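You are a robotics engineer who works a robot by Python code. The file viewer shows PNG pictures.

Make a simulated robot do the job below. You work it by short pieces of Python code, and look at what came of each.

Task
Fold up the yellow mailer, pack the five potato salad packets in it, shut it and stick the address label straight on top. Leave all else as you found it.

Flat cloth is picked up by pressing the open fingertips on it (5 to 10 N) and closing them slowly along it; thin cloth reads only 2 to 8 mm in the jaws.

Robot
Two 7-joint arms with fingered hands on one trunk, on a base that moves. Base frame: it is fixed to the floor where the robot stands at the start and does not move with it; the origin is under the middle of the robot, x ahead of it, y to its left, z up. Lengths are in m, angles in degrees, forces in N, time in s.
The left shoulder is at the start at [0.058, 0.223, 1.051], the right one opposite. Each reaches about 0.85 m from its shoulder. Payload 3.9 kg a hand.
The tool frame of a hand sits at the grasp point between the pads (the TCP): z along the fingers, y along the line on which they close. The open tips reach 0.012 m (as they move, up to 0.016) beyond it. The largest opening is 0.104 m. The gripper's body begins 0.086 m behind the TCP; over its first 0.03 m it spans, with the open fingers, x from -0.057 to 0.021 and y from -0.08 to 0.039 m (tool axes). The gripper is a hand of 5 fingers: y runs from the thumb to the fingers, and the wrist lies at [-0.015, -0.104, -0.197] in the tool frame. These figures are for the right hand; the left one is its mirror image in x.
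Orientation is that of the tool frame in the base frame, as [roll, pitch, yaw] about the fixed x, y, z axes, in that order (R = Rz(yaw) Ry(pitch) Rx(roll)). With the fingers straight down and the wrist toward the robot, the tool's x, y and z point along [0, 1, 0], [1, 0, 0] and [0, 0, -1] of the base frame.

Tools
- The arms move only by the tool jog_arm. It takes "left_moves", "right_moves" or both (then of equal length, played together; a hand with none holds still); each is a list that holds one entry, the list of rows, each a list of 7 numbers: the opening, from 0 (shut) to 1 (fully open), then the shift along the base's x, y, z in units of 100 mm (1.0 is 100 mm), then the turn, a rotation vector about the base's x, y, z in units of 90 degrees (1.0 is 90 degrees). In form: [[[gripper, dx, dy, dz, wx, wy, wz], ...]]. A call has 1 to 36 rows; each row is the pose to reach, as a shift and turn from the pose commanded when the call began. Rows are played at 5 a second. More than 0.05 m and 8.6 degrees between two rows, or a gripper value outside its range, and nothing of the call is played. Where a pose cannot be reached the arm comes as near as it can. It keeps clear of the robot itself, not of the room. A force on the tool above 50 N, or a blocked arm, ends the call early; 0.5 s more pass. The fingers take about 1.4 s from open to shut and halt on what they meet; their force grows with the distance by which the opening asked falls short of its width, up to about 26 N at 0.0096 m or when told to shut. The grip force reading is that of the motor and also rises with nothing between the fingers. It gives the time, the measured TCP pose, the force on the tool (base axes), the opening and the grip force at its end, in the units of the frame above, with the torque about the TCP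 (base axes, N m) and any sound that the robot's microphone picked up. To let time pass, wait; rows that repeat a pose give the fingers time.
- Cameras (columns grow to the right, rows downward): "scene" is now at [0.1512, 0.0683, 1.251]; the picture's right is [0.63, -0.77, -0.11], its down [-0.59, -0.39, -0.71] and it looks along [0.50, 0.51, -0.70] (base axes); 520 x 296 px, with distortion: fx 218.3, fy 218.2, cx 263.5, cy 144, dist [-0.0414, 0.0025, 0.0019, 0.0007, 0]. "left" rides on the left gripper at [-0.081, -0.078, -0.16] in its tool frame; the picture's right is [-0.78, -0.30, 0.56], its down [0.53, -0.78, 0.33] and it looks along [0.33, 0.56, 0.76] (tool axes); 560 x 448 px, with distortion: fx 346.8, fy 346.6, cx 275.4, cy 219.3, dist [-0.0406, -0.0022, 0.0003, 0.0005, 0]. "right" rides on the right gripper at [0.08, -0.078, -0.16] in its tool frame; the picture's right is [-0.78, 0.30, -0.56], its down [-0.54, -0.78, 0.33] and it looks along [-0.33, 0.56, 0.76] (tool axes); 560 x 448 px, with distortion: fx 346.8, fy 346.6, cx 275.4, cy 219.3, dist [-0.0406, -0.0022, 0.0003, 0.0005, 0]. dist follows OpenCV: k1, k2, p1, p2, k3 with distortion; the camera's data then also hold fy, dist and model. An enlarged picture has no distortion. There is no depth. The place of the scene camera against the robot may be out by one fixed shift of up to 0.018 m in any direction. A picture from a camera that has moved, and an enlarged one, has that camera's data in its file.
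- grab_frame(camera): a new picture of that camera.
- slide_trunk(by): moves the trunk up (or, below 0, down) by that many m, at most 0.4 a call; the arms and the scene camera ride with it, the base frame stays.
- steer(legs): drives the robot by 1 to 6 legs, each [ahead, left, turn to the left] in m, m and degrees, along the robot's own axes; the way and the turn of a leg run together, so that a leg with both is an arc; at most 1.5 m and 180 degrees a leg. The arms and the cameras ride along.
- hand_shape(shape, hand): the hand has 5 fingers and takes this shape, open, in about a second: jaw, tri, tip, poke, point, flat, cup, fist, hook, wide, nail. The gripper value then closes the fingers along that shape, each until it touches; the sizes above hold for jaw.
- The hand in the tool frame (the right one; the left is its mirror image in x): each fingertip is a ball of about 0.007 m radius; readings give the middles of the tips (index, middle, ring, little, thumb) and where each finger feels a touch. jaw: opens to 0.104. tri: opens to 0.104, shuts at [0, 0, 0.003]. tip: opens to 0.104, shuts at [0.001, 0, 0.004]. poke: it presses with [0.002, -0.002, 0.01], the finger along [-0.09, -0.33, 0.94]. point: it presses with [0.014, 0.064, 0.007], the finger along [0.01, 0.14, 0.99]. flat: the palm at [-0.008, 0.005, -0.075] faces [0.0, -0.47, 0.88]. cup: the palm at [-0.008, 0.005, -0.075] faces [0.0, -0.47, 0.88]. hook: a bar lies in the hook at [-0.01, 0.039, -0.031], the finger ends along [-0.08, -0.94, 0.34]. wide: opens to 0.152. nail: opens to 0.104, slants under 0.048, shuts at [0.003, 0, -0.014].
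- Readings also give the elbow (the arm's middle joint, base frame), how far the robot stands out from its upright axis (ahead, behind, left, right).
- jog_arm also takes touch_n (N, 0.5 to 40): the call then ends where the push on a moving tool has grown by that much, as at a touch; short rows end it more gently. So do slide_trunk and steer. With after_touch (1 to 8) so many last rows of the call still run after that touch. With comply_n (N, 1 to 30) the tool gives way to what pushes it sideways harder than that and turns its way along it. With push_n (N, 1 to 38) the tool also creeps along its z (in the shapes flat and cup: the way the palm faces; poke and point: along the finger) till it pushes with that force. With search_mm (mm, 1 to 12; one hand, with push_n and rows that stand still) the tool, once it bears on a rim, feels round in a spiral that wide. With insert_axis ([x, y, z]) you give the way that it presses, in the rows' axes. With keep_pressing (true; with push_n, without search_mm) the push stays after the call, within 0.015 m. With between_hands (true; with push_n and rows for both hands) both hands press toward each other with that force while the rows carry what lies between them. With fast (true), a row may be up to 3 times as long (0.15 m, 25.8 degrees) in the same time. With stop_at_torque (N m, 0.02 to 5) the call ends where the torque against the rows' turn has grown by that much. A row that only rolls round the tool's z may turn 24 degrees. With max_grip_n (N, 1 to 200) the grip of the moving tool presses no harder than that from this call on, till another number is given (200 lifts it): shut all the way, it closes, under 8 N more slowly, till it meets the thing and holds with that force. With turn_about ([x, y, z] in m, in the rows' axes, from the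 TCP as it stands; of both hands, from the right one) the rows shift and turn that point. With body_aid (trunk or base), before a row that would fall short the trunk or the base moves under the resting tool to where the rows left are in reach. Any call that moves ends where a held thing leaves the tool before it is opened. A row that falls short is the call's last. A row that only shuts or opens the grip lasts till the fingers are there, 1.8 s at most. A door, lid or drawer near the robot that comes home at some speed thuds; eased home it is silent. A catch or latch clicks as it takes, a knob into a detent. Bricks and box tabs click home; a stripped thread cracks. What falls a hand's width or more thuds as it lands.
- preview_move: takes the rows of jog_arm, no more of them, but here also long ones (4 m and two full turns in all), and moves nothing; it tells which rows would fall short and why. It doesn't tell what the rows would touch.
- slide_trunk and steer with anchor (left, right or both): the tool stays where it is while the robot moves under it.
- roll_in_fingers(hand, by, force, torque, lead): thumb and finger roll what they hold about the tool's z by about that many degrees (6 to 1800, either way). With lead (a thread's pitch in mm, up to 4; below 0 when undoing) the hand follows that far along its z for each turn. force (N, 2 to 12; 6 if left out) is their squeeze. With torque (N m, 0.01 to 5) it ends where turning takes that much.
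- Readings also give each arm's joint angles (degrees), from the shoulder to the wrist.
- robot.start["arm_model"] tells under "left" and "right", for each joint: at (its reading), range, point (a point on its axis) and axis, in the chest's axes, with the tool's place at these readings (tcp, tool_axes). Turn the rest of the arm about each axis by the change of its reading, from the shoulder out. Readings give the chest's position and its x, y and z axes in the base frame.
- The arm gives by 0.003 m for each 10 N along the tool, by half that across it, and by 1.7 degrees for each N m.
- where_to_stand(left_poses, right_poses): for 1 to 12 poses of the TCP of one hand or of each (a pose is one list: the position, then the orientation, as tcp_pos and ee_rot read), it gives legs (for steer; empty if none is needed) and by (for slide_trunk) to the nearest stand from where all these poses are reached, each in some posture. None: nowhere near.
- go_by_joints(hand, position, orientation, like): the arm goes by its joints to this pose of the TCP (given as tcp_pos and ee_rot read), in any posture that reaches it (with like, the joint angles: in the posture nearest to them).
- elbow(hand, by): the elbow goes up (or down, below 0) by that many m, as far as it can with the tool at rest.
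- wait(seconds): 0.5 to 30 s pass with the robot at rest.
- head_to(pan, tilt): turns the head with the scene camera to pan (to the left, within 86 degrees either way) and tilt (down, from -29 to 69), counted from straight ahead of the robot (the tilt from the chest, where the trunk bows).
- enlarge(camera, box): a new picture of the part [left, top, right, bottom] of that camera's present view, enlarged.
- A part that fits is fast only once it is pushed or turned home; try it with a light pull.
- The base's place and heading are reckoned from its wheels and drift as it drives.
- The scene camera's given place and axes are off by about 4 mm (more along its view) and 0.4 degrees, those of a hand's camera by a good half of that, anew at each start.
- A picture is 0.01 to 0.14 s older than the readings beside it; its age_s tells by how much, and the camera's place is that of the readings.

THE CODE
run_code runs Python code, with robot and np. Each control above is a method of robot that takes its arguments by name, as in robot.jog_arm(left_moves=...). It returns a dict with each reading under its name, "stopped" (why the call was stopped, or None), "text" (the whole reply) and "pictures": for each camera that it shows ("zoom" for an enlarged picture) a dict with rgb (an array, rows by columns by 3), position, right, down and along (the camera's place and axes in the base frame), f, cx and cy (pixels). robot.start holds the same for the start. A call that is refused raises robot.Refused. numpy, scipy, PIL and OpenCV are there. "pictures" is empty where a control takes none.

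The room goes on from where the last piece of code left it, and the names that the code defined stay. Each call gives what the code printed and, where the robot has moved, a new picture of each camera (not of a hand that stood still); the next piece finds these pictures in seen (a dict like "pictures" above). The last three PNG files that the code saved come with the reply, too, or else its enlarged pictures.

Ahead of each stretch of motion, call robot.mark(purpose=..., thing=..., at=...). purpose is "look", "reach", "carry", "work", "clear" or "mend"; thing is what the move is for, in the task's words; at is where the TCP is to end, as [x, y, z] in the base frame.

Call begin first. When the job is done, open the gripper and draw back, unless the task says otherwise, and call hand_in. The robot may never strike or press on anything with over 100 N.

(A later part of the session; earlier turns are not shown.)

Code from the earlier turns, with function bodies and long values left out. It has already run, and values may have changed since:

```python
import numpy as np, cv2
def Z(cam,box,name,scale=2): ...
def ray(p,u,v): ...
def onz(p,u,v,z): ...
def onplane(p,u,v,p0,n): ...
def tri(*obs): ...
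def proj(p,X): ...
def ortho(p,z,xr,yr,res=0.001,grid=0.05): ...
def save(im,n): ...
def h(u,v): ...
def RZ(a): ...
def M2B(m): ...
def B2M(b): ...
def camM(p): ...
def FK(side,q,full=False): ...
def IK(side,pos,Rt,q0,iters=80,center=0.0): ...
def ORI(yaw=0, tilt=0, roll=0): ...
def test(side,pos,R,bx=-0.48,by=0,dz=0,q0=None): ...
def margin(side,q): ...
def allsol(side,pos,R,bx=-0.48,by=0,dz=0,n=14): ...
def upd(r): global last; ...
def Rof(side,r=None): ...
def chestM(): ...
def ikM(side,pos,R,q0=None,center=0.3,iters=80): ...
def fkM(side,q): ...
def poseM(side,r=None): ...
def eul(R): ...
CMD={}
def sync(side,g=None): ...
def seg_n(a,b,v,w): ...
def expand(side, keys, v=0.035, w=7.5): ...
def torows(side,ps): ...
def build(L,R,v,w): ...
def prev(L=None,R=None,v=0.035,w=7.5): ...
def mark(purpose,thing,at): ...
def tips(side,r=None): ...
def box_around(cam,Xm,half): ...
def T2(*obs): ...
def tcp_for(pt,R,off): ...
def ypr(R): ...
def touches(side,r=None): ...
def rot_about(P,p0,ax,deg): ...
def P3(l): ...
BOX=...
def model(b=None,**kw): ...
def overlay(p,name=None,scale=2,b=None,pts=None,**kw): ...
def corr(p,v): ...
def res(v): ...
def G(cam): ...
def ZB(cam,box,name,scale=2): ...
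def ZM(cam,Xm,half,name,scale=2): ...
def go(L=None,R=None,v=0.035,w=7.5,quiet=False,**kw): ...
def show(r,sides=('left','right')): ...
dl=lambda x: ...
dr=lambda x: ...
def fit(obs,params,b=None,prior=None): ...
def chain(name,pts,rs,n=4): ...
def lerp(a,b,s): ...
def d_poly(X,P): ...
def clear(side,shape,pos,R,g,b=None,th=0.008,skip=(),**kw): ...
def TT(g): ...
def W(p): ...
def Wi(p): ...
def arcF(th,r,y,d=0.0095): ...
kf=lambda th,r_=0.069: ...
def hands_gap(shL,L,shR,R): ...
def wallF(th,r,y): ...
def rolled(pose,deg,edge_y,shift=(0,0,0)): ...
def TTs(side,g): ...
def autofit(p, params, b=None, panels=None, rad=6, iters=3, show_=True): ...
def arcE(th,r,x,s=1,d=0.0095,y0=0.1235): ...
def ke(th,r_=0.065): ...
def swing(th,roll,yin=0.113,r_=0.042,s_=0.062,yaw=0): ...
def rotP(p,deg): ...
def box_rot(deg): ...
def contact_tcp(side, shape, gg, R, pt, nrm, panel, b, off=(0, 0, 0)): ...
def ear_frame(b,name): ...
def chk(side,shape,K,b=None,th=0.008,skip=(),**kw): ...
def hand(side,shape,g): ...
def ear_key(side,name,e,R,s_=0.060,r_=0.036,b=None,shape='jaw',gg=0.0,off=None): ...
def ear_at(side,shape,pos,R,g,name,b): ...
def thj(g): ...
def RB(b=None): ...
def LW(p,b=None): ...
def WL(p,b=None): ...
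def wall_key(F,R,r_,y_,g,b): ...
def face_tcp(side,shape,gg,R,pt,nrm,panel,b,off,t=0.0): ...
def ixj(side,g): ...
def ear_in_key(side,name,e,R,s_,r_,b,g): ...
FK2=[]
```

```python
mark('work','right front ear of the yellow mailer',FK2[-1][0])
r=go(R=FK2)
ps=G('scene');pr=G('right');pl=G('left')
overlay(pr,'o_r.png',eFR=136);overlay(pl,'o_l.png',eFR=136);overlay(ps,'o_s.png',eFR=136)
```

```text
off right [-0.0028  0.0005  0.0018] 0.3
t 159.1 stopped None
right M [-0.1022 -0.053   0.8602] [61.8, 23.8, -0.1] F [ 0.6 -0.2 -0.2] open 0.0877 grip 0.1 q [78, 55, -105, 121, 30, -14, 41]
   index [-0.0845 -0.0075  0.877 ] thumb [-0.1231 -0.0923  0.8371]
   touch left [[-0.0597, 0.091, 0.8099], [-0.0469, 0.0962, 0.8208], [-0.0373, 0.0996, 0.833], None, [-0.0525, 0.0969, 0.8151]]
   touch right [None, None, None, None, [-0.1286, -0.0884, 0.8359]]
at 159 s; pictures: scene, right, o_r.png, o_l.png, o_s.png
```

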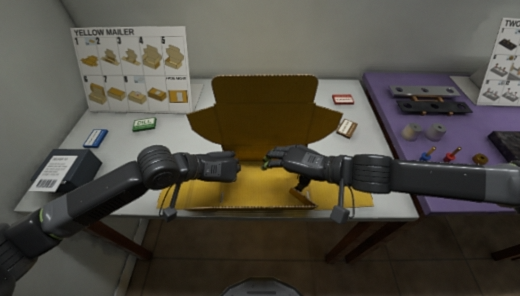

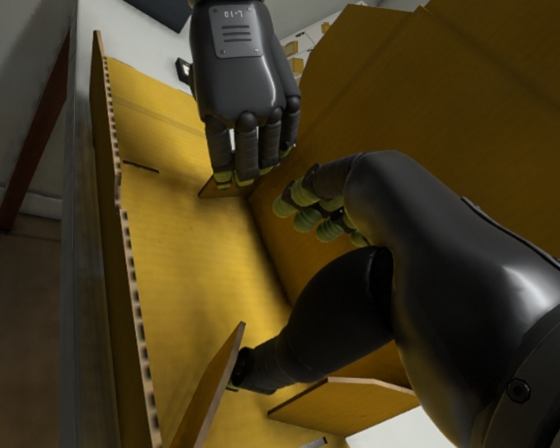

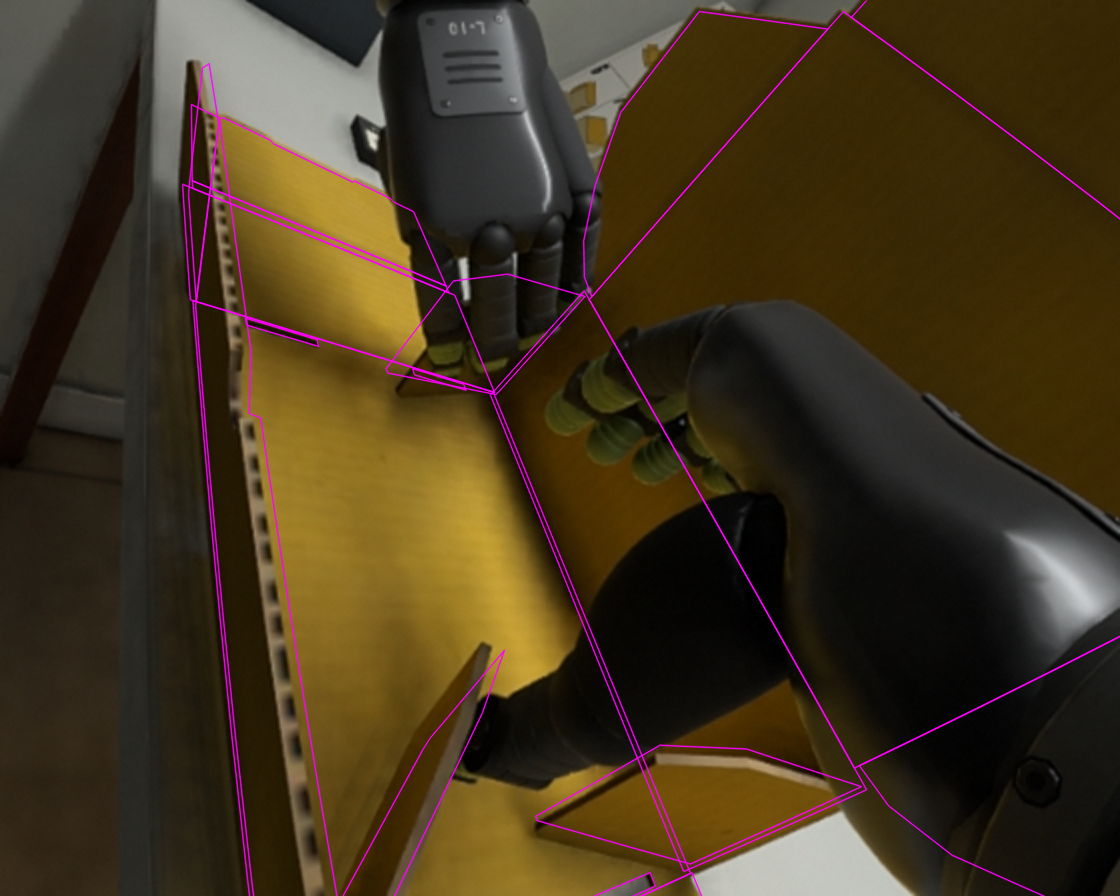

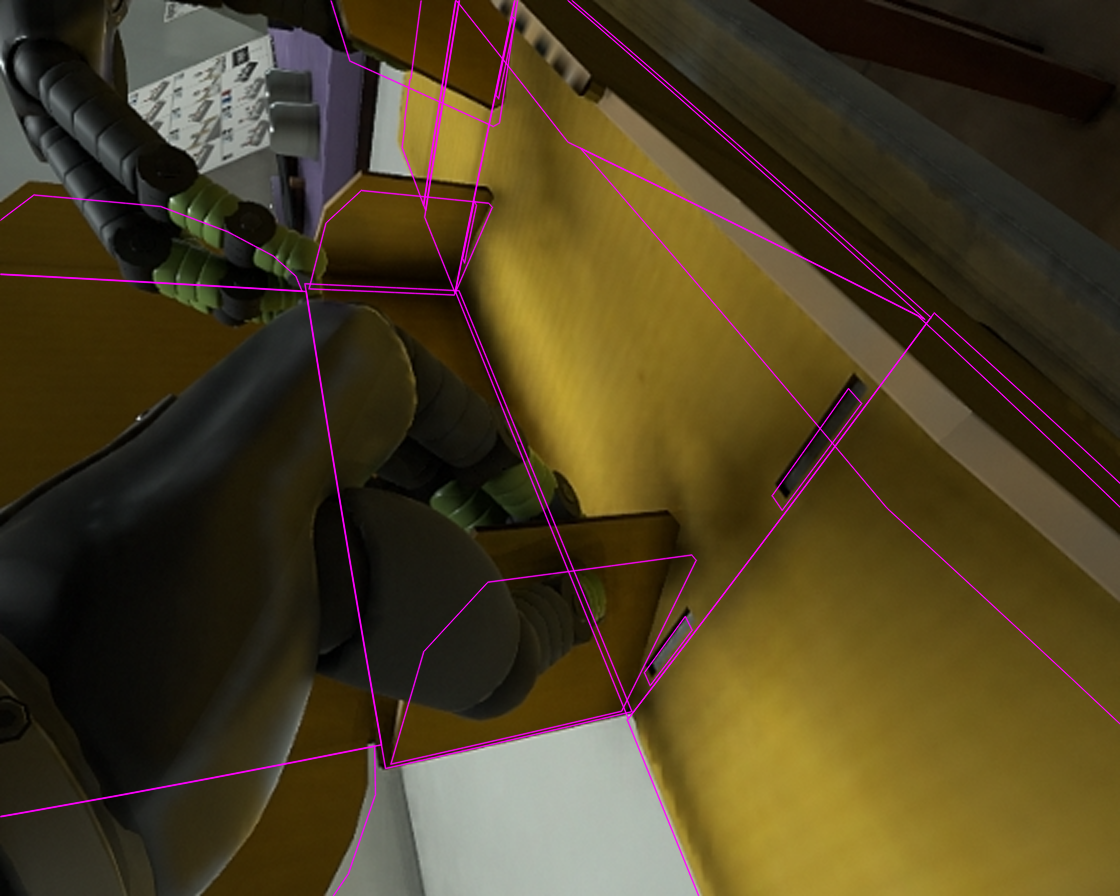

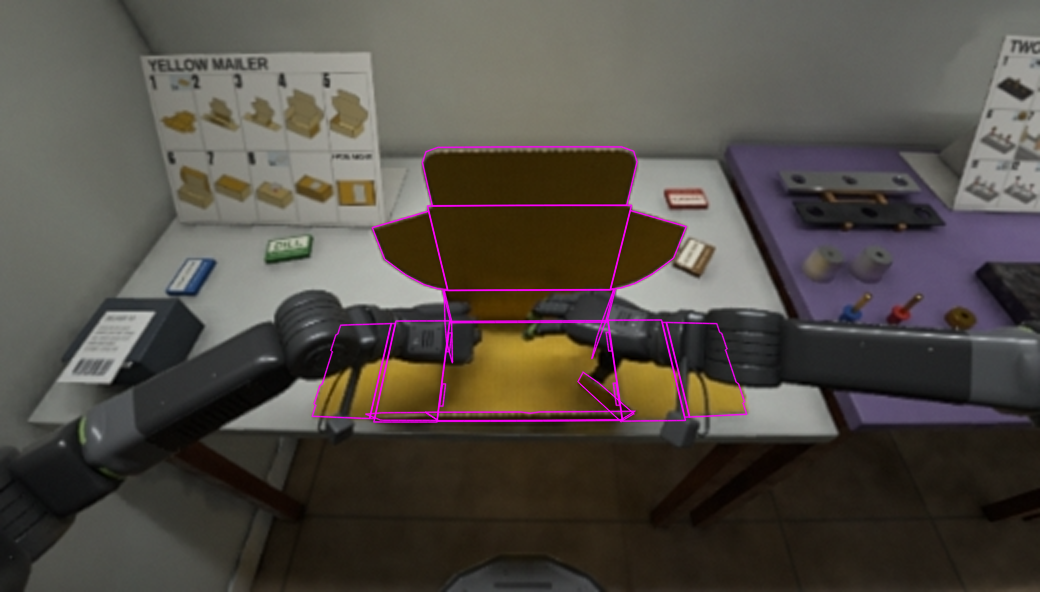

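```python
BOX.update(eFR=88,F=72,eBL=106,eBR=111)
def kk(e,yw,tl,ro,g,r_,s_): return ear_key('right','eFR',e,ORI(yw,tl,ro),s_=s_,r_=r_,b=BOX,gg=g,off=thj(g))[0]
K=[kk(118,64,19,-2,0.8,0.038,0.063),kk(97,68,14,-4,0.72,0.038,0.064),kk(76,73,10,-7,0.6,0.038,0.066)]
for e,yw,tl,ro,g in [(108,78,7,-10,0.5),(87,82,5,-12,0.42)]:
    k,who,b=ear_in_key('right','eBR',e,ORI(yw,tl,ro),0.070,0.048,BOX,g);print(who);K.append(k)
K.append((K[-1][0]+[-0.008,0.003,0.03],ORI(78,12,-10),0.5,1))
K.append((K[-1][0]+[-0.025,-0.02,0.025],ORI(68,20,-6),0.65,2))
for (p,R,g),eb in zip(expand('right',K),(111,111,111,108,87,88,88,88)): print(WL(p).round(3),clear('right','jaw',p,R,g,b=dict(BOX,eBR=eb),th=0.012),hands_gap('jaw',(*poseM('left'),0),'jaw',(p,R,g)))
r=prev(R=K)
```

```text
ixtip
thtip
[-0.017 -0.061  0.074] {'eFR': ('th1', 6)} ('m2', 'ixtip', 74)
[-0.017 -0.085  0.07 ] {'eFR': ('thtip', -8)} ('m2', 'ixtip', 99)
[-0.025 -0.112  0.065] {'eBR': ('rtip', 7)} ('m2', 'ix1', 132)
[ 0.016 -0.126  0.049] {'back': ('ltip', 11), 'lid': ('ltip', 11), 'eBR': ('ixtip', -1)} ('r2', 'ix2', 142)
[ 0.01  -0.103  0.05 ] {'eBR': ('thtip', -2)} ('r2', 'ix2', 121)
[ 0.002 -0.1    0.08 ] {'eBR': ('thtip', 6)} ('l2', 'ix1', 122)
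[-0.011 -0.11   0.093] {} ('l2', 'ixtip', 132)
[-0.023 -0.12   0.105] {} ('m2', 'ixtip', 141)
8 rows: every row is in reach
right fingertips at the last pose, as now bent (base frame): [[0.588, 0.111, 0.901], [0.605, 0.112, 0.902], [0.621, 0.113, 0.908], [0.635, 0.108, 0.925], [0.602, 0.017, 0.867]]
at 159 s; pictures: scene
```

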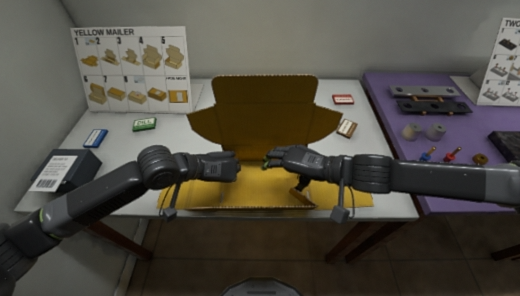

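```python
def mdj(side,g): return np.array([-0.011 if side=='right' else 0.011,0.052*g+0.0068-0.003*(1-g),0.004])
def at(off,ploc,R,b=None): return LW(ploc,b)-R@off
K=[kk(118,64,19,-2,0.8,0.038,0.063),kk(97,68,14,-4,0.72,0.038,0.064),kk(77,73,10,-7,0.62,0.038,0.066)]
R1=ORI(79,7,-10);R2=ORI(85,5,-12)
K+=[(at(mdj('right',0.52),(0.013,-0.095,0.056),R1),R1,0.52,1),(at(mdj('right',0.45),(0.024,-0.1165,0.053),R2),R2,0.45,1)]
K.append((K[-1][0]+[-0.006,0.004,0.028],ORI(80,10,-10),0.5,1))
K.append((K[-1][0]+[-0.025,-0.02,0.027],ORI(68,20,-6),0.65,2))
for (p,R,g),eb in zip(expand('right',K),(111,111,111,111,88,88,88,88)): print(WL(p).round(3),clear('right','jaw',p,R,g,b=dict(BOX,eBR=eb),th=0.012),hands_gap('jaw',(*poseM('left'),0),'jaw',(p,R,g)))
r=prev(R=K)
```

```text
[-0.017 -0.061  0.074] {'eFR': ('th1', 6)} ('m2', 'ixtip', 74)
[-0.017 -0.085  0.07 ] {'eFR': ('thtip', -8)} ('m2', 'ixtip', 99)
[-0.024 -0.11   0.066] {'eBR': ('rtip', 9)} ('m2', 'ix1', 129)
[-0.004 -0.125  0.054] {'eBR': ('mtip', -7)} ('r2', 'ix1', 144)
[ 0.01  -0.144  0.052] {'eBR': ('ltip', -5)} ('r2', 'ix2', 162)
[ 0.004 -0.14   0.08 ] {'eBR': ('mtip', 9)} ('l2', 'ix1', 160)
[-0.009 -0.15   0.094] {} ('l2', 'ixtip', 170)
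[-0.021 -0.159  0.107] {} ('l2', 'ixtip', 180)
8 rows: every row is in reach
right fingertips at the last pose, as now bent (base frame): [[0.607, 0.076, 0.902], [0.624, 0.077, 0.904], [0.64, 0.078, 0.91], [0.654, 0.073, 0.926], [0.622, -0.018, 0.869]]
at 159 s; pictures: scene
```

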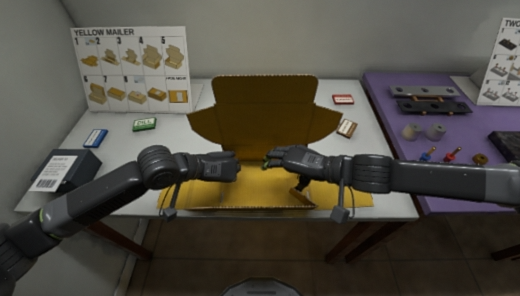

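```python
K=[kk(118,66,19,-2,0.8,0.038,0.063),kk(97,72,14,-4,0.72,0.038,0.064),kk(77,78,10,-7,0.62,0.038,0.066)]
R1=ORI(85,7,-10);R2=ORI(91,5,-12)
K+=[(at(mdj('right',0.52),(0.013,-0.093,0.056),R1),R1,0.52,1),(at(mdj('right',0.45),(0.024,-0.1155,0.053),R2),R2,0.45,1)]
K.append((K[-1][0]+[-0.006,0.004,0.028],ORI(86,10,-10),0.5,1))
K.append((K[-1][0]+[-0.025,-0.02,0.027],ORI(76,19,-6),0.65,2))
for (p,R,g),eb in zip(expand('right',K),(111,111,111,111,89,89,89,89)): print(WL(p).round(3),clear('right','jaw',p,R,g,b=dict(BOX,eBR=eb),th=0.008))
r=prev(R=K)
if 'every row' in r['text']:
    mark('work','right back ear of the yellow mailer',K[4][0])
    r=go(R=K)
    BOX.update(eBR=90)
    ps=G('scene');pr=G('right');pl=G('left')
    overlay(pr,'o_r.png');overlay(pl,'o_l.png');overlay(ps,'o_s.png')
```

```text
[-0.019 -0.061  0.074] {'eFR': ('th1', 6)}
[-0.02  -0.084  0.07 ] {'eFR': ('thtip', -8)}
[-0.027 -0.109  0.066] {}
[-0.001 -0.124  0.054] {'eBR': ('mtip', -6)}
[ 0.013 -0.144  0.052] {'eBR': ('ltip', -2)}
[ 0.007 -0.14   0.08 ] {}
[-0.006 -0.15   0.094] {}
[-0.018 -0.16   0.107] {}
8 rows: every row is in reach
right fingertips at the last pose, as now bent (base frame): [[0.603, 0.076, 0.902], [0.62, 0.079, 0.903], [0.636, 0.082, 0.909], [0.65, 0.079, 0.926], [0.631, -0.016, 0.87]]
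  off right [ 0.0008 -0.0016 -0.0026] 0.4
t 162.5 stopped None
right M [-0.0914 -0.1711  0.8876] [75.8, 19.3, -5.9] F [ 0.5 -0.1  0. ] open 0.0652 grip 0.0 q [113, 63, -138, 114, -17, 20, 83]
   index [-0.0882 -0.1306  0.8967] thumb [-0.0987 -0.209   0.8719]
   touch left [[-0.0613, 0.0938, 0.811], [-0.0488, 0.0957, 0.8225], [-0.0383, 0.1005, 0.8348], None, [-0.0538, 0.0986, 0.8151]]
at 162 s; pictures: scene, right, o_r.png, o_l.png, o_s.png
```

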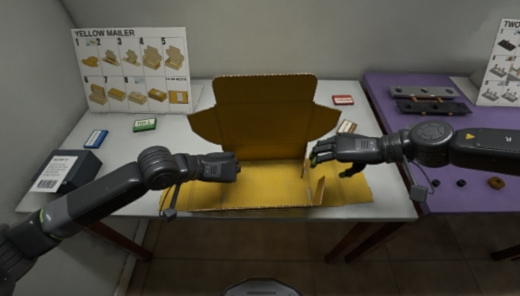

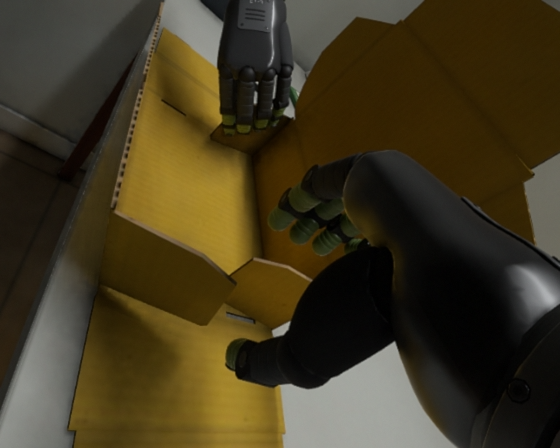

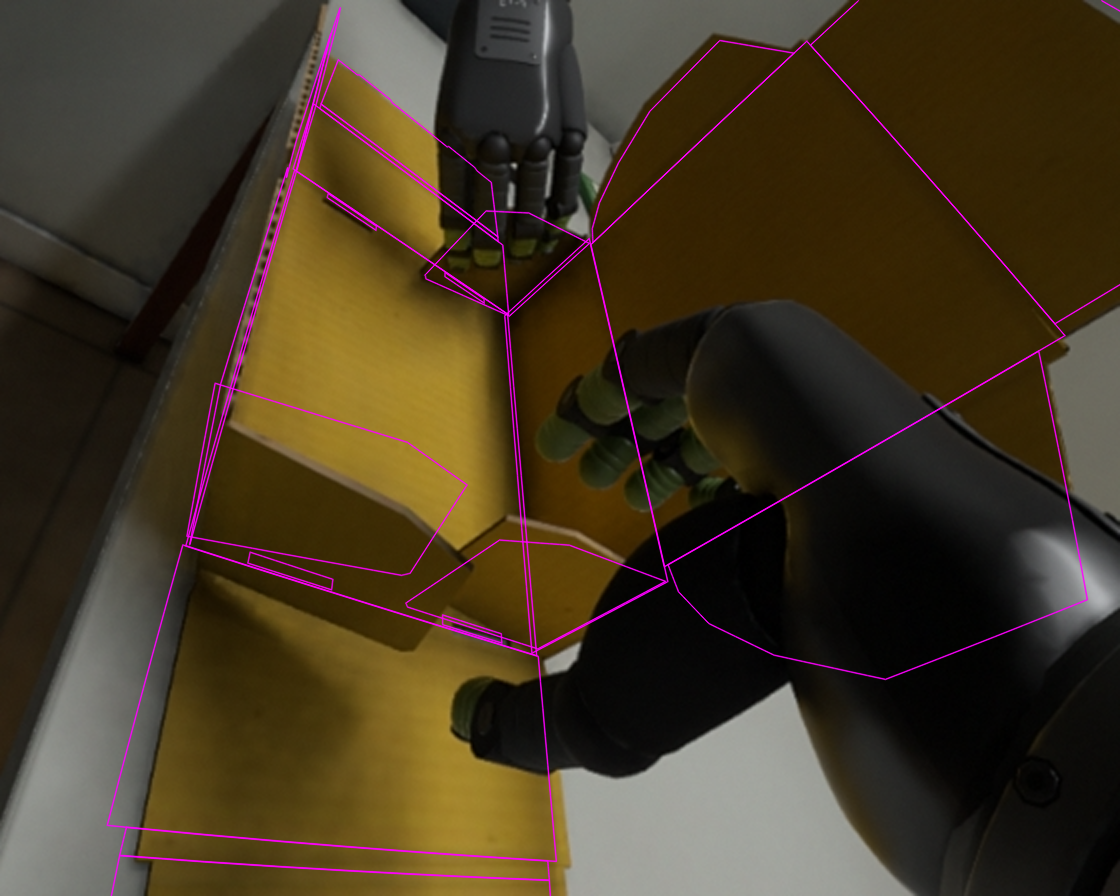

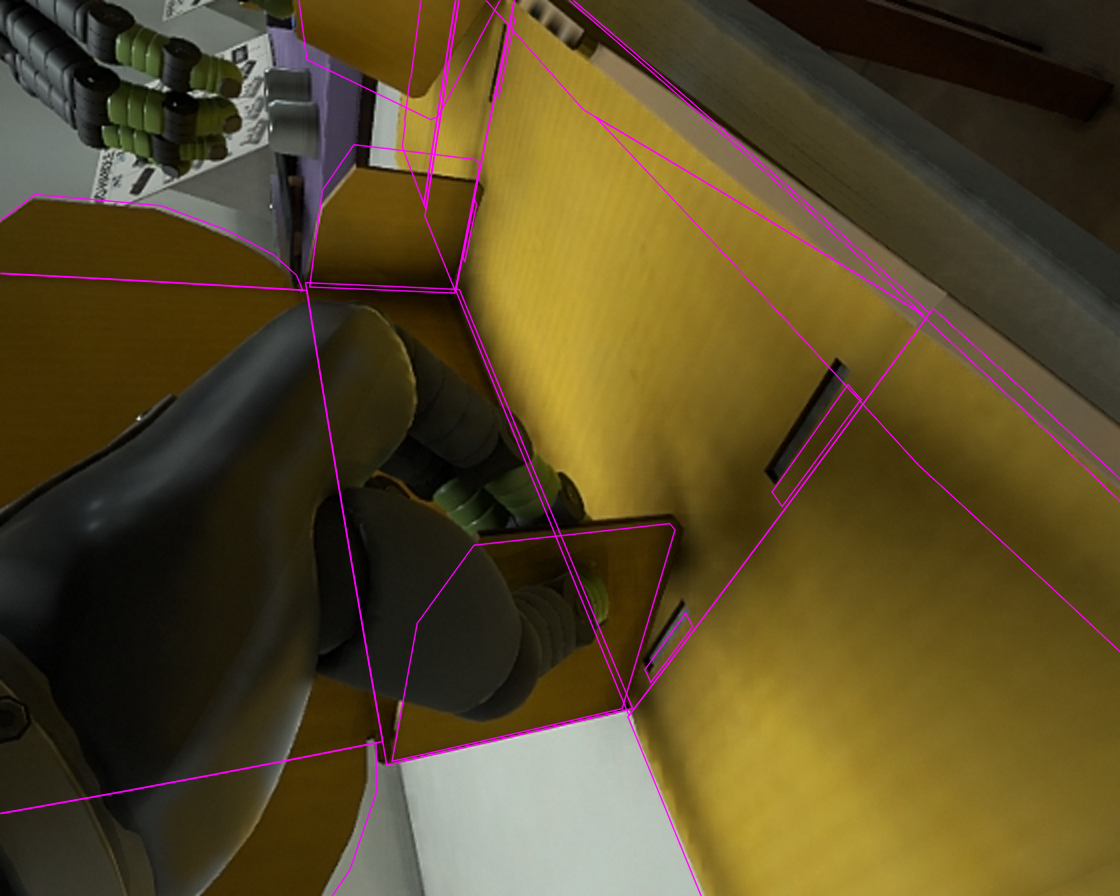

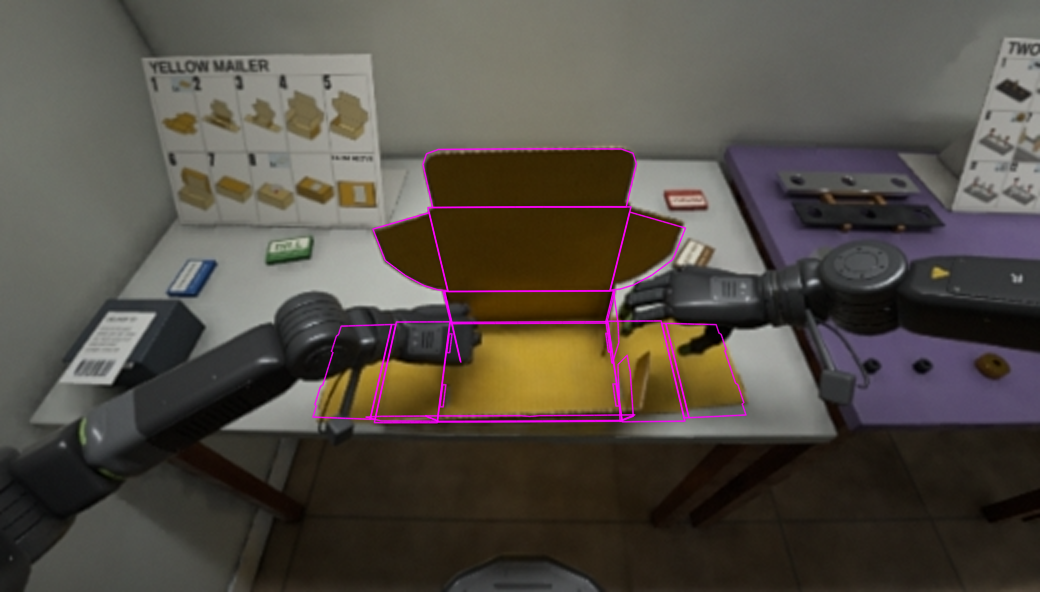

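```python
ALLP=['sR','iR','sL','iL','lid','tuck','dL','dR']
o=autofit(ps,['x','y','yaw','B'],dict(BOX,yaw=3),ALLP,rad=6,iters=5)
b=dict(BOX);b.update(o)
o=fit([(pr,(233,421),'front',5),(pr,(410,508),'eFR',4),(pr,(474,564),'eFR',3),(pr,(405,651),'eFR',1),(pr,(506,517),'eBR',3),(pr,(578,530),'eBR',4),(pr,(137,859),'sR',2),(pr,(570,866),'sR',1),(pr,(1068,350),'lid',2),(pr,(722,35),'dL',4),(pl,(838,359),'slotFL',1),(pl,(682,601),'slotBL',0),(pl,(598,50),'front',1)],['x','y','yaw','F','eFR','eBR','B'],b=b)
b.update(o);overlay(pr,'o_r.png',b=b);overlay(pl,'o_l.png',b=b);overlay(ps,'o_s.png',b=b)
```

```text
{'x': -0.0692, 'y': -0.0137, 'yaw': 3.116, 'B': 92.2775} 128 0.56
{'x': -0.0742, 'y': -0.0124, 'yaw': 3.2581, 'F': 69.7343, 'eFR': 68.6061, 'eBR': 101.9612, 'B': 90.6889} res [ -2.4  -4.7  -1.2  -0.2  -2.    1.1   0.6  -2.1   3.7   0.1   1.    0.5
   2.5  -3.1   1.8  -2.2   1.   -2.3 -38.5  35.6  -0.6   1.5   1.1   1.2
  -8.3  -2.3]
at 162 s; pictures: o_r.png, o_l.png, o_s.png
```

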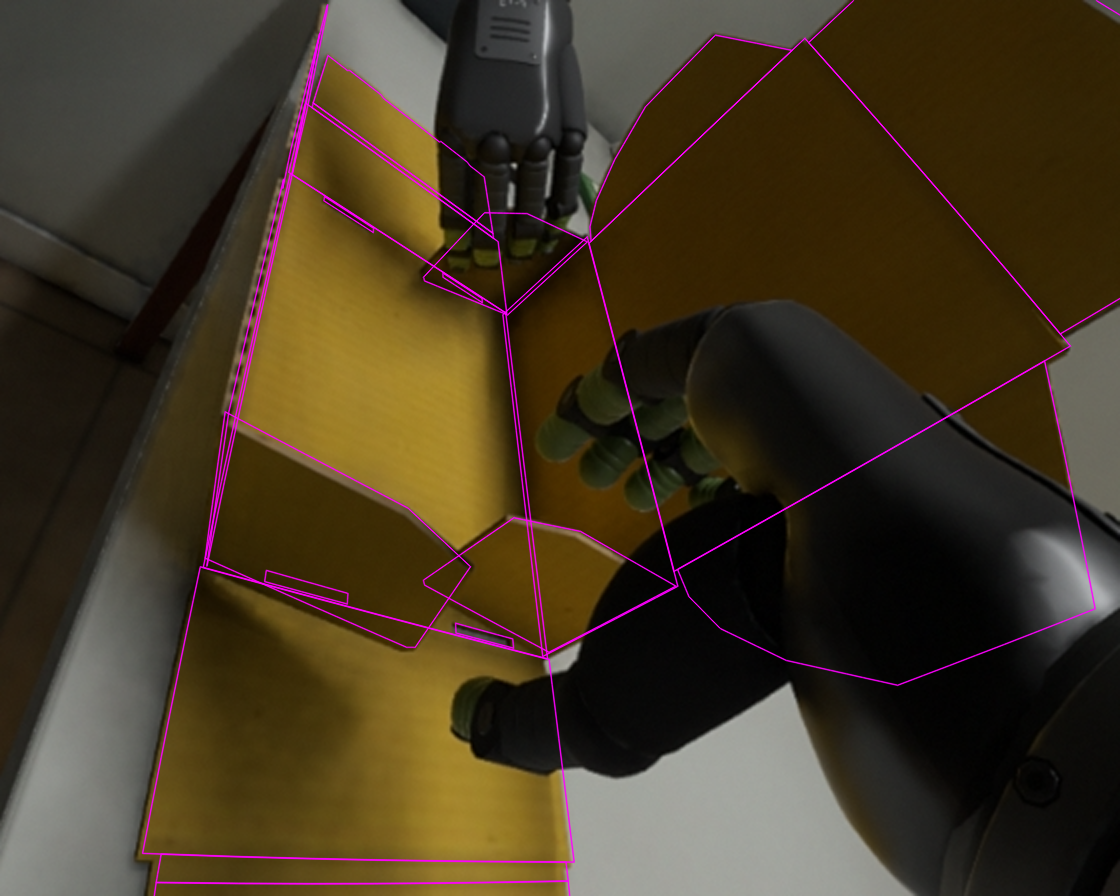

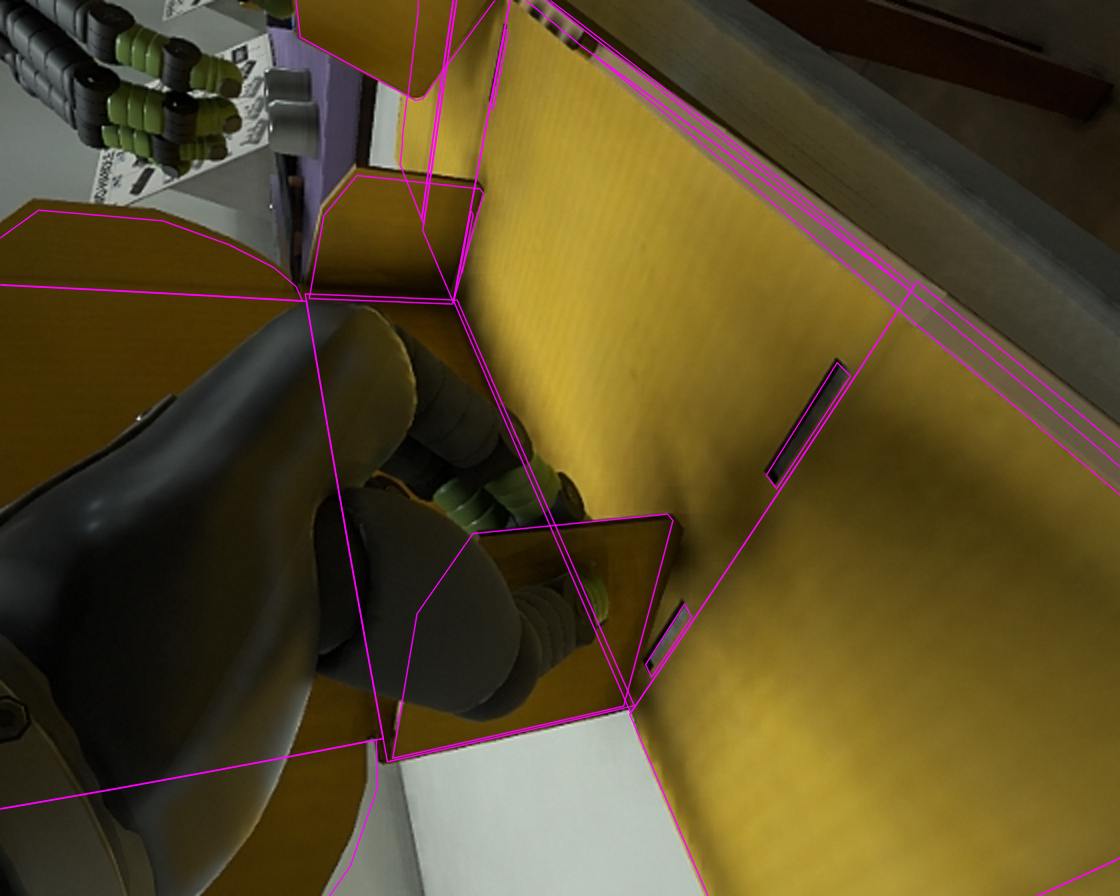

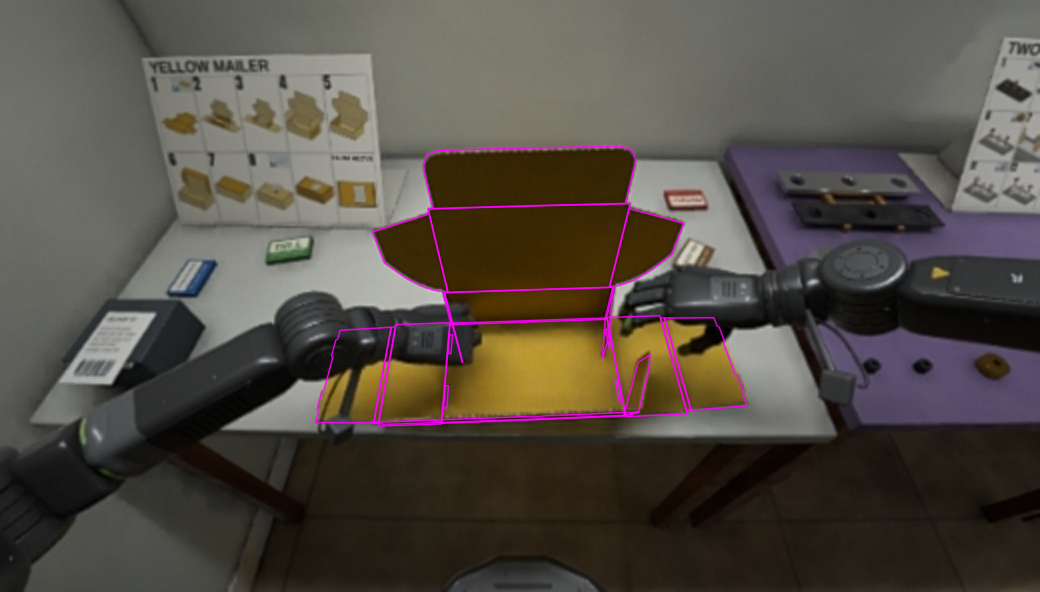

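```python
BOX.update(b)
mark('reach','right ears of the yellow mailer',poseM('right')[0])
r=upd(robot.hand_shape(shape='flat',hand='right'));show(r,['right'])
p,R=poseM('right');print(((tips('right')-p)@R).round(4))
ps=G('scene');pr=G('right');pl=G('left')
z=ZM('scene',[-0.09,-0.17,0.90],60,'z1.png');overlay(pl,'o_l.png');overlay(pr,'o_r.png')
```

```text
t 163.4 stopped None
right M [-0.0913 -0.1709  0.8878] [75.8, 19.3, -5.9] F [-0.4 -0.1  0.9] open 0.0962 grip 0.0 q [113, 63, -138, 114, -17, 20, 83]
   index [-0.0863 -0.0899  0.9346] thumb [-0.1337 -0.1247  0.9429]
   touch left [[-0.0625, 0.0936, 0.812], [-0.0497, 0.0968, 0.8217], [-0.0385, 0.1005, 0.8345], None, [-0.0541, 0.099, 0.8154]]
[[ 0.0102  0.0911 -0.0191]
 [-0.0097  0.1037 -0.0162]
 [-0.0326  0.0908 -0.0172]
 [-0.0537  0.0723 -0.0312]
 [ 0.0465  0.0523 -0.0455]]
at 163 s; pictures: scene, right, z1.png, o_l.png, o_r.png
```

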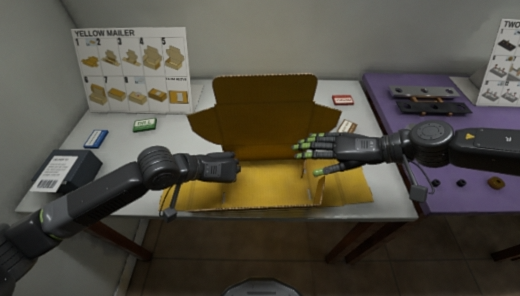

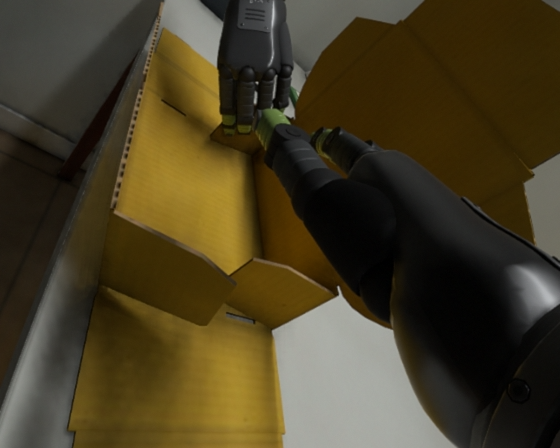

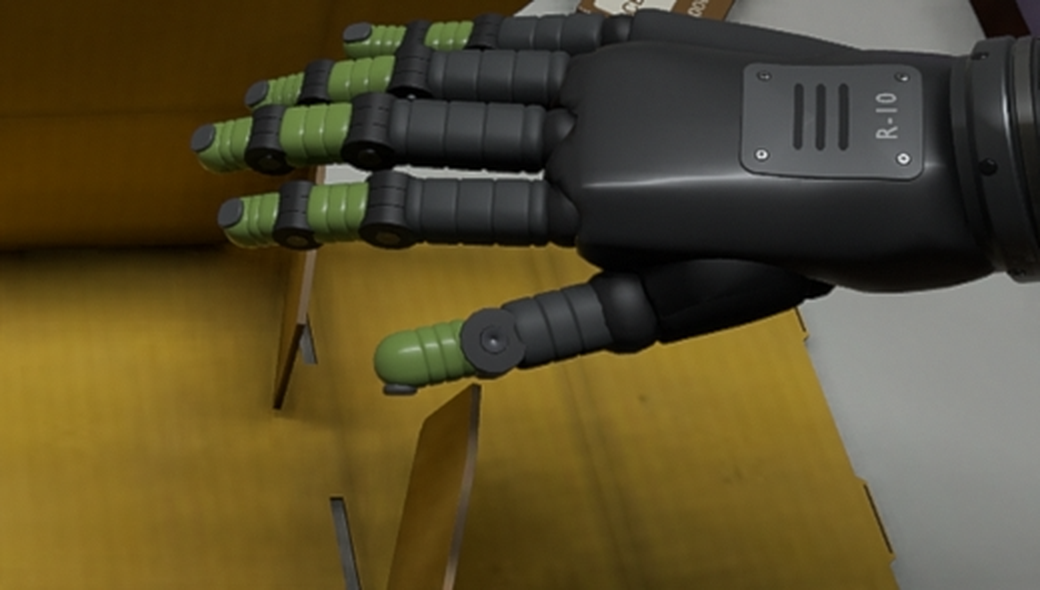

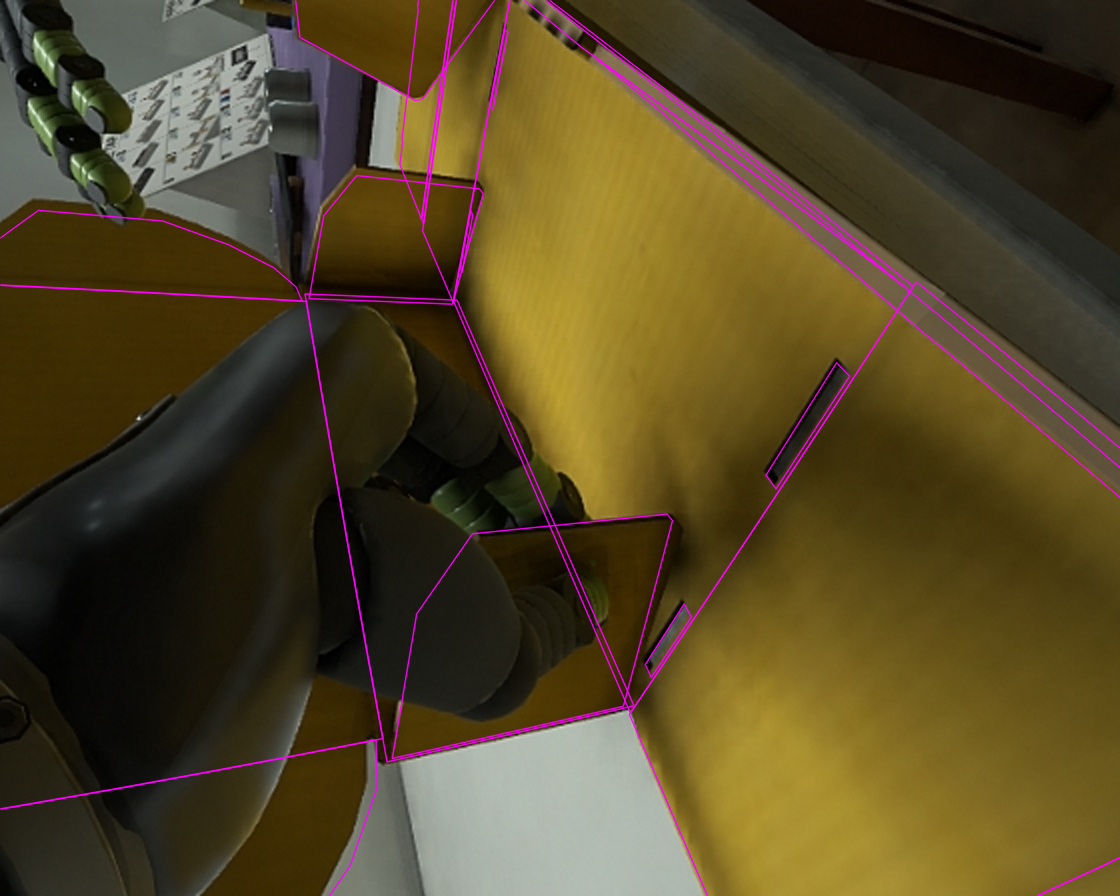

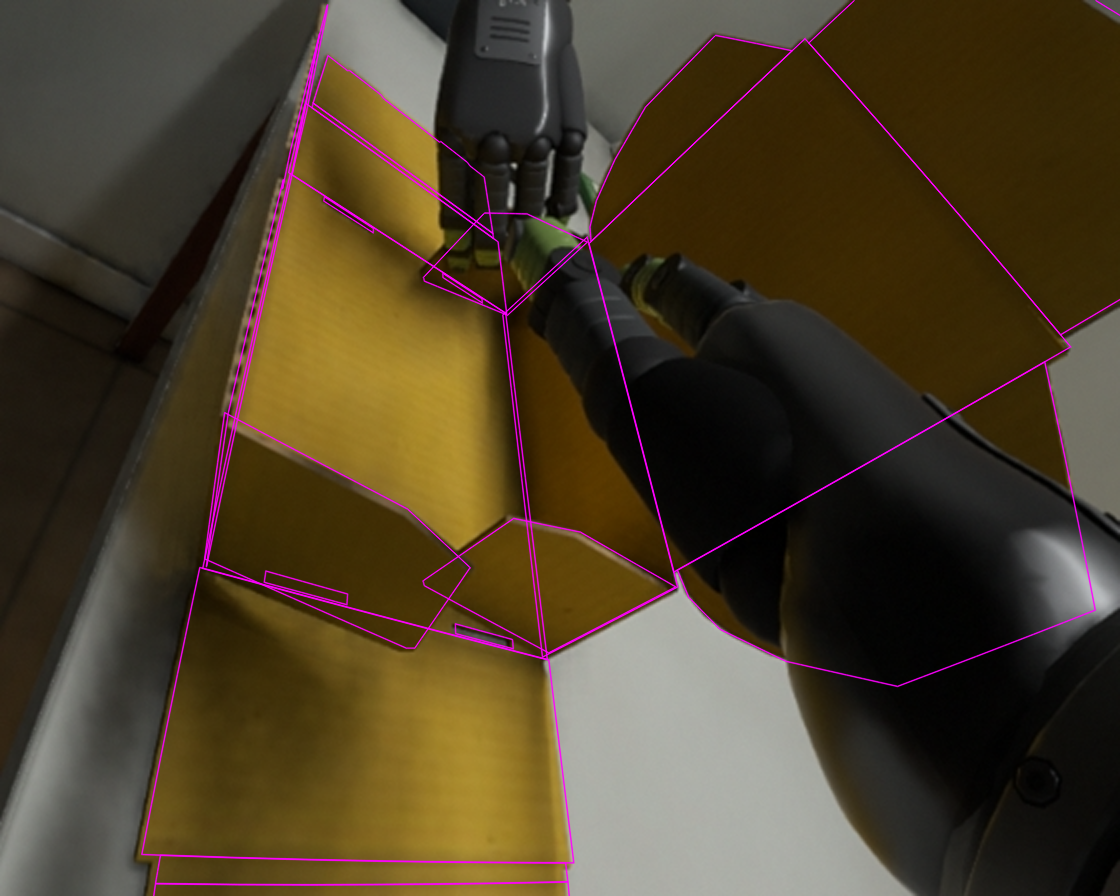

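```python
sync('right',1.0)
PALM=np.array([-0.008,0.005,-0.075])
b1=dict(BOX,x=BOX['x']-0.033)
Rh=ORI(90,30,0);ph=at(PALM,(-0.020,-0.132,0.117),Rh,b1)
KL=[(CMD['left'][0]+[-0.033,0,0.0015],None,0.0,5)];KR=[(ph,Rh,1.0,5)]
print(ph,CMD['left'][0])
r=prev(L=KL,R=KR)
if 'every row' in r['text']:
    mark('carry','yellow mailer',KL[0][0])
    r=go(L=KL,R=KR)
    p,R=poseM('right');print(((tips('right')-p)@R).round(4))
    ps=G('scene');pr=G('right');pl=G('left')
    o=autofit(ps,['x','y','yaw','B'],b1,ALLP,rad=8,iters=6);b1.update(o);b1['x']-=0.004;b1['B']-=1.5
    overlay(pr,'o_r.png',b=b1);overlay(pl,'o_l.png',b=b1);overlay(ps,'o_s.png',b=b1)
```

```text
[-0.12766559 -0.11215345  0.83254809] [-0.05786143  0.09252186  0.8117    ]
5 rows: every row is in reach
left fingertips at the last pose, as now bent (base frame): [[0.504, 0.264, 0.806], [0.515, 0.272, 0.816], [0.524, 0.278, 0.83], [0.533, 0.276, 0.847], [0.504, 0.278, 0.811]]
right fingertips at the last pose, as now bent (base frame): [[0.522, 0.124, 0.896], [0.536, 0.144, 0.9], [0.561, 0.144, 0.894], [0.591, 0.131, 0.898], [0.51, 0.067, 0.9]]
  off left [ 0.0037 -0.0011  0.004 ] 0.2
t 164.9 stopped None
left M [-0.0871  0.0914  0.8172] [-94.9, 0.2, 36.4] F [1.6 0.4 8.5] open 0.0004 grip 25.9 q [35, 48, -57, 121, 50, -44, -47]
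   index [-0.0905  0.0903  0.8111] thumb [-0.0834  0.1024  0.8162]
right M [-0.1282 -0.114   0.8323] [89.9, 29.9, -0.2] F [ 0.1 -0.   0.6] open 0.0001 grip 0.1 q [84, 57, -118, 102, -8, 35, 65]
   index [-0.1392 -0.0429  0.901 ] thumb [-0.1699 -0.0876  0.9019]
   touch left [[-0.092, 0.0942, 0.8117], [-0.0793, 0.0956, 0.8212], [-0.0673, 0.0981, 0.8346], None, [-0.0835, 0.0987, 0.8162]]
[[ 0.0108  0.0959 -0.0241]
 [-0.0112  0.1059 -0.0189]
 [-0.033   0.0977 -0.0235]
 [-0.054   0.073  -0.0337]
 [ 0.0415  0.0576 -0.0473]]
{'x': -0.1, 'y': -0.0168, 'yaw': 0.0973, 'B': 93.0784} 103 0.36
at 165 s; pictures: scene, right, left, o_r.png, o_l.png, o_s.png
```

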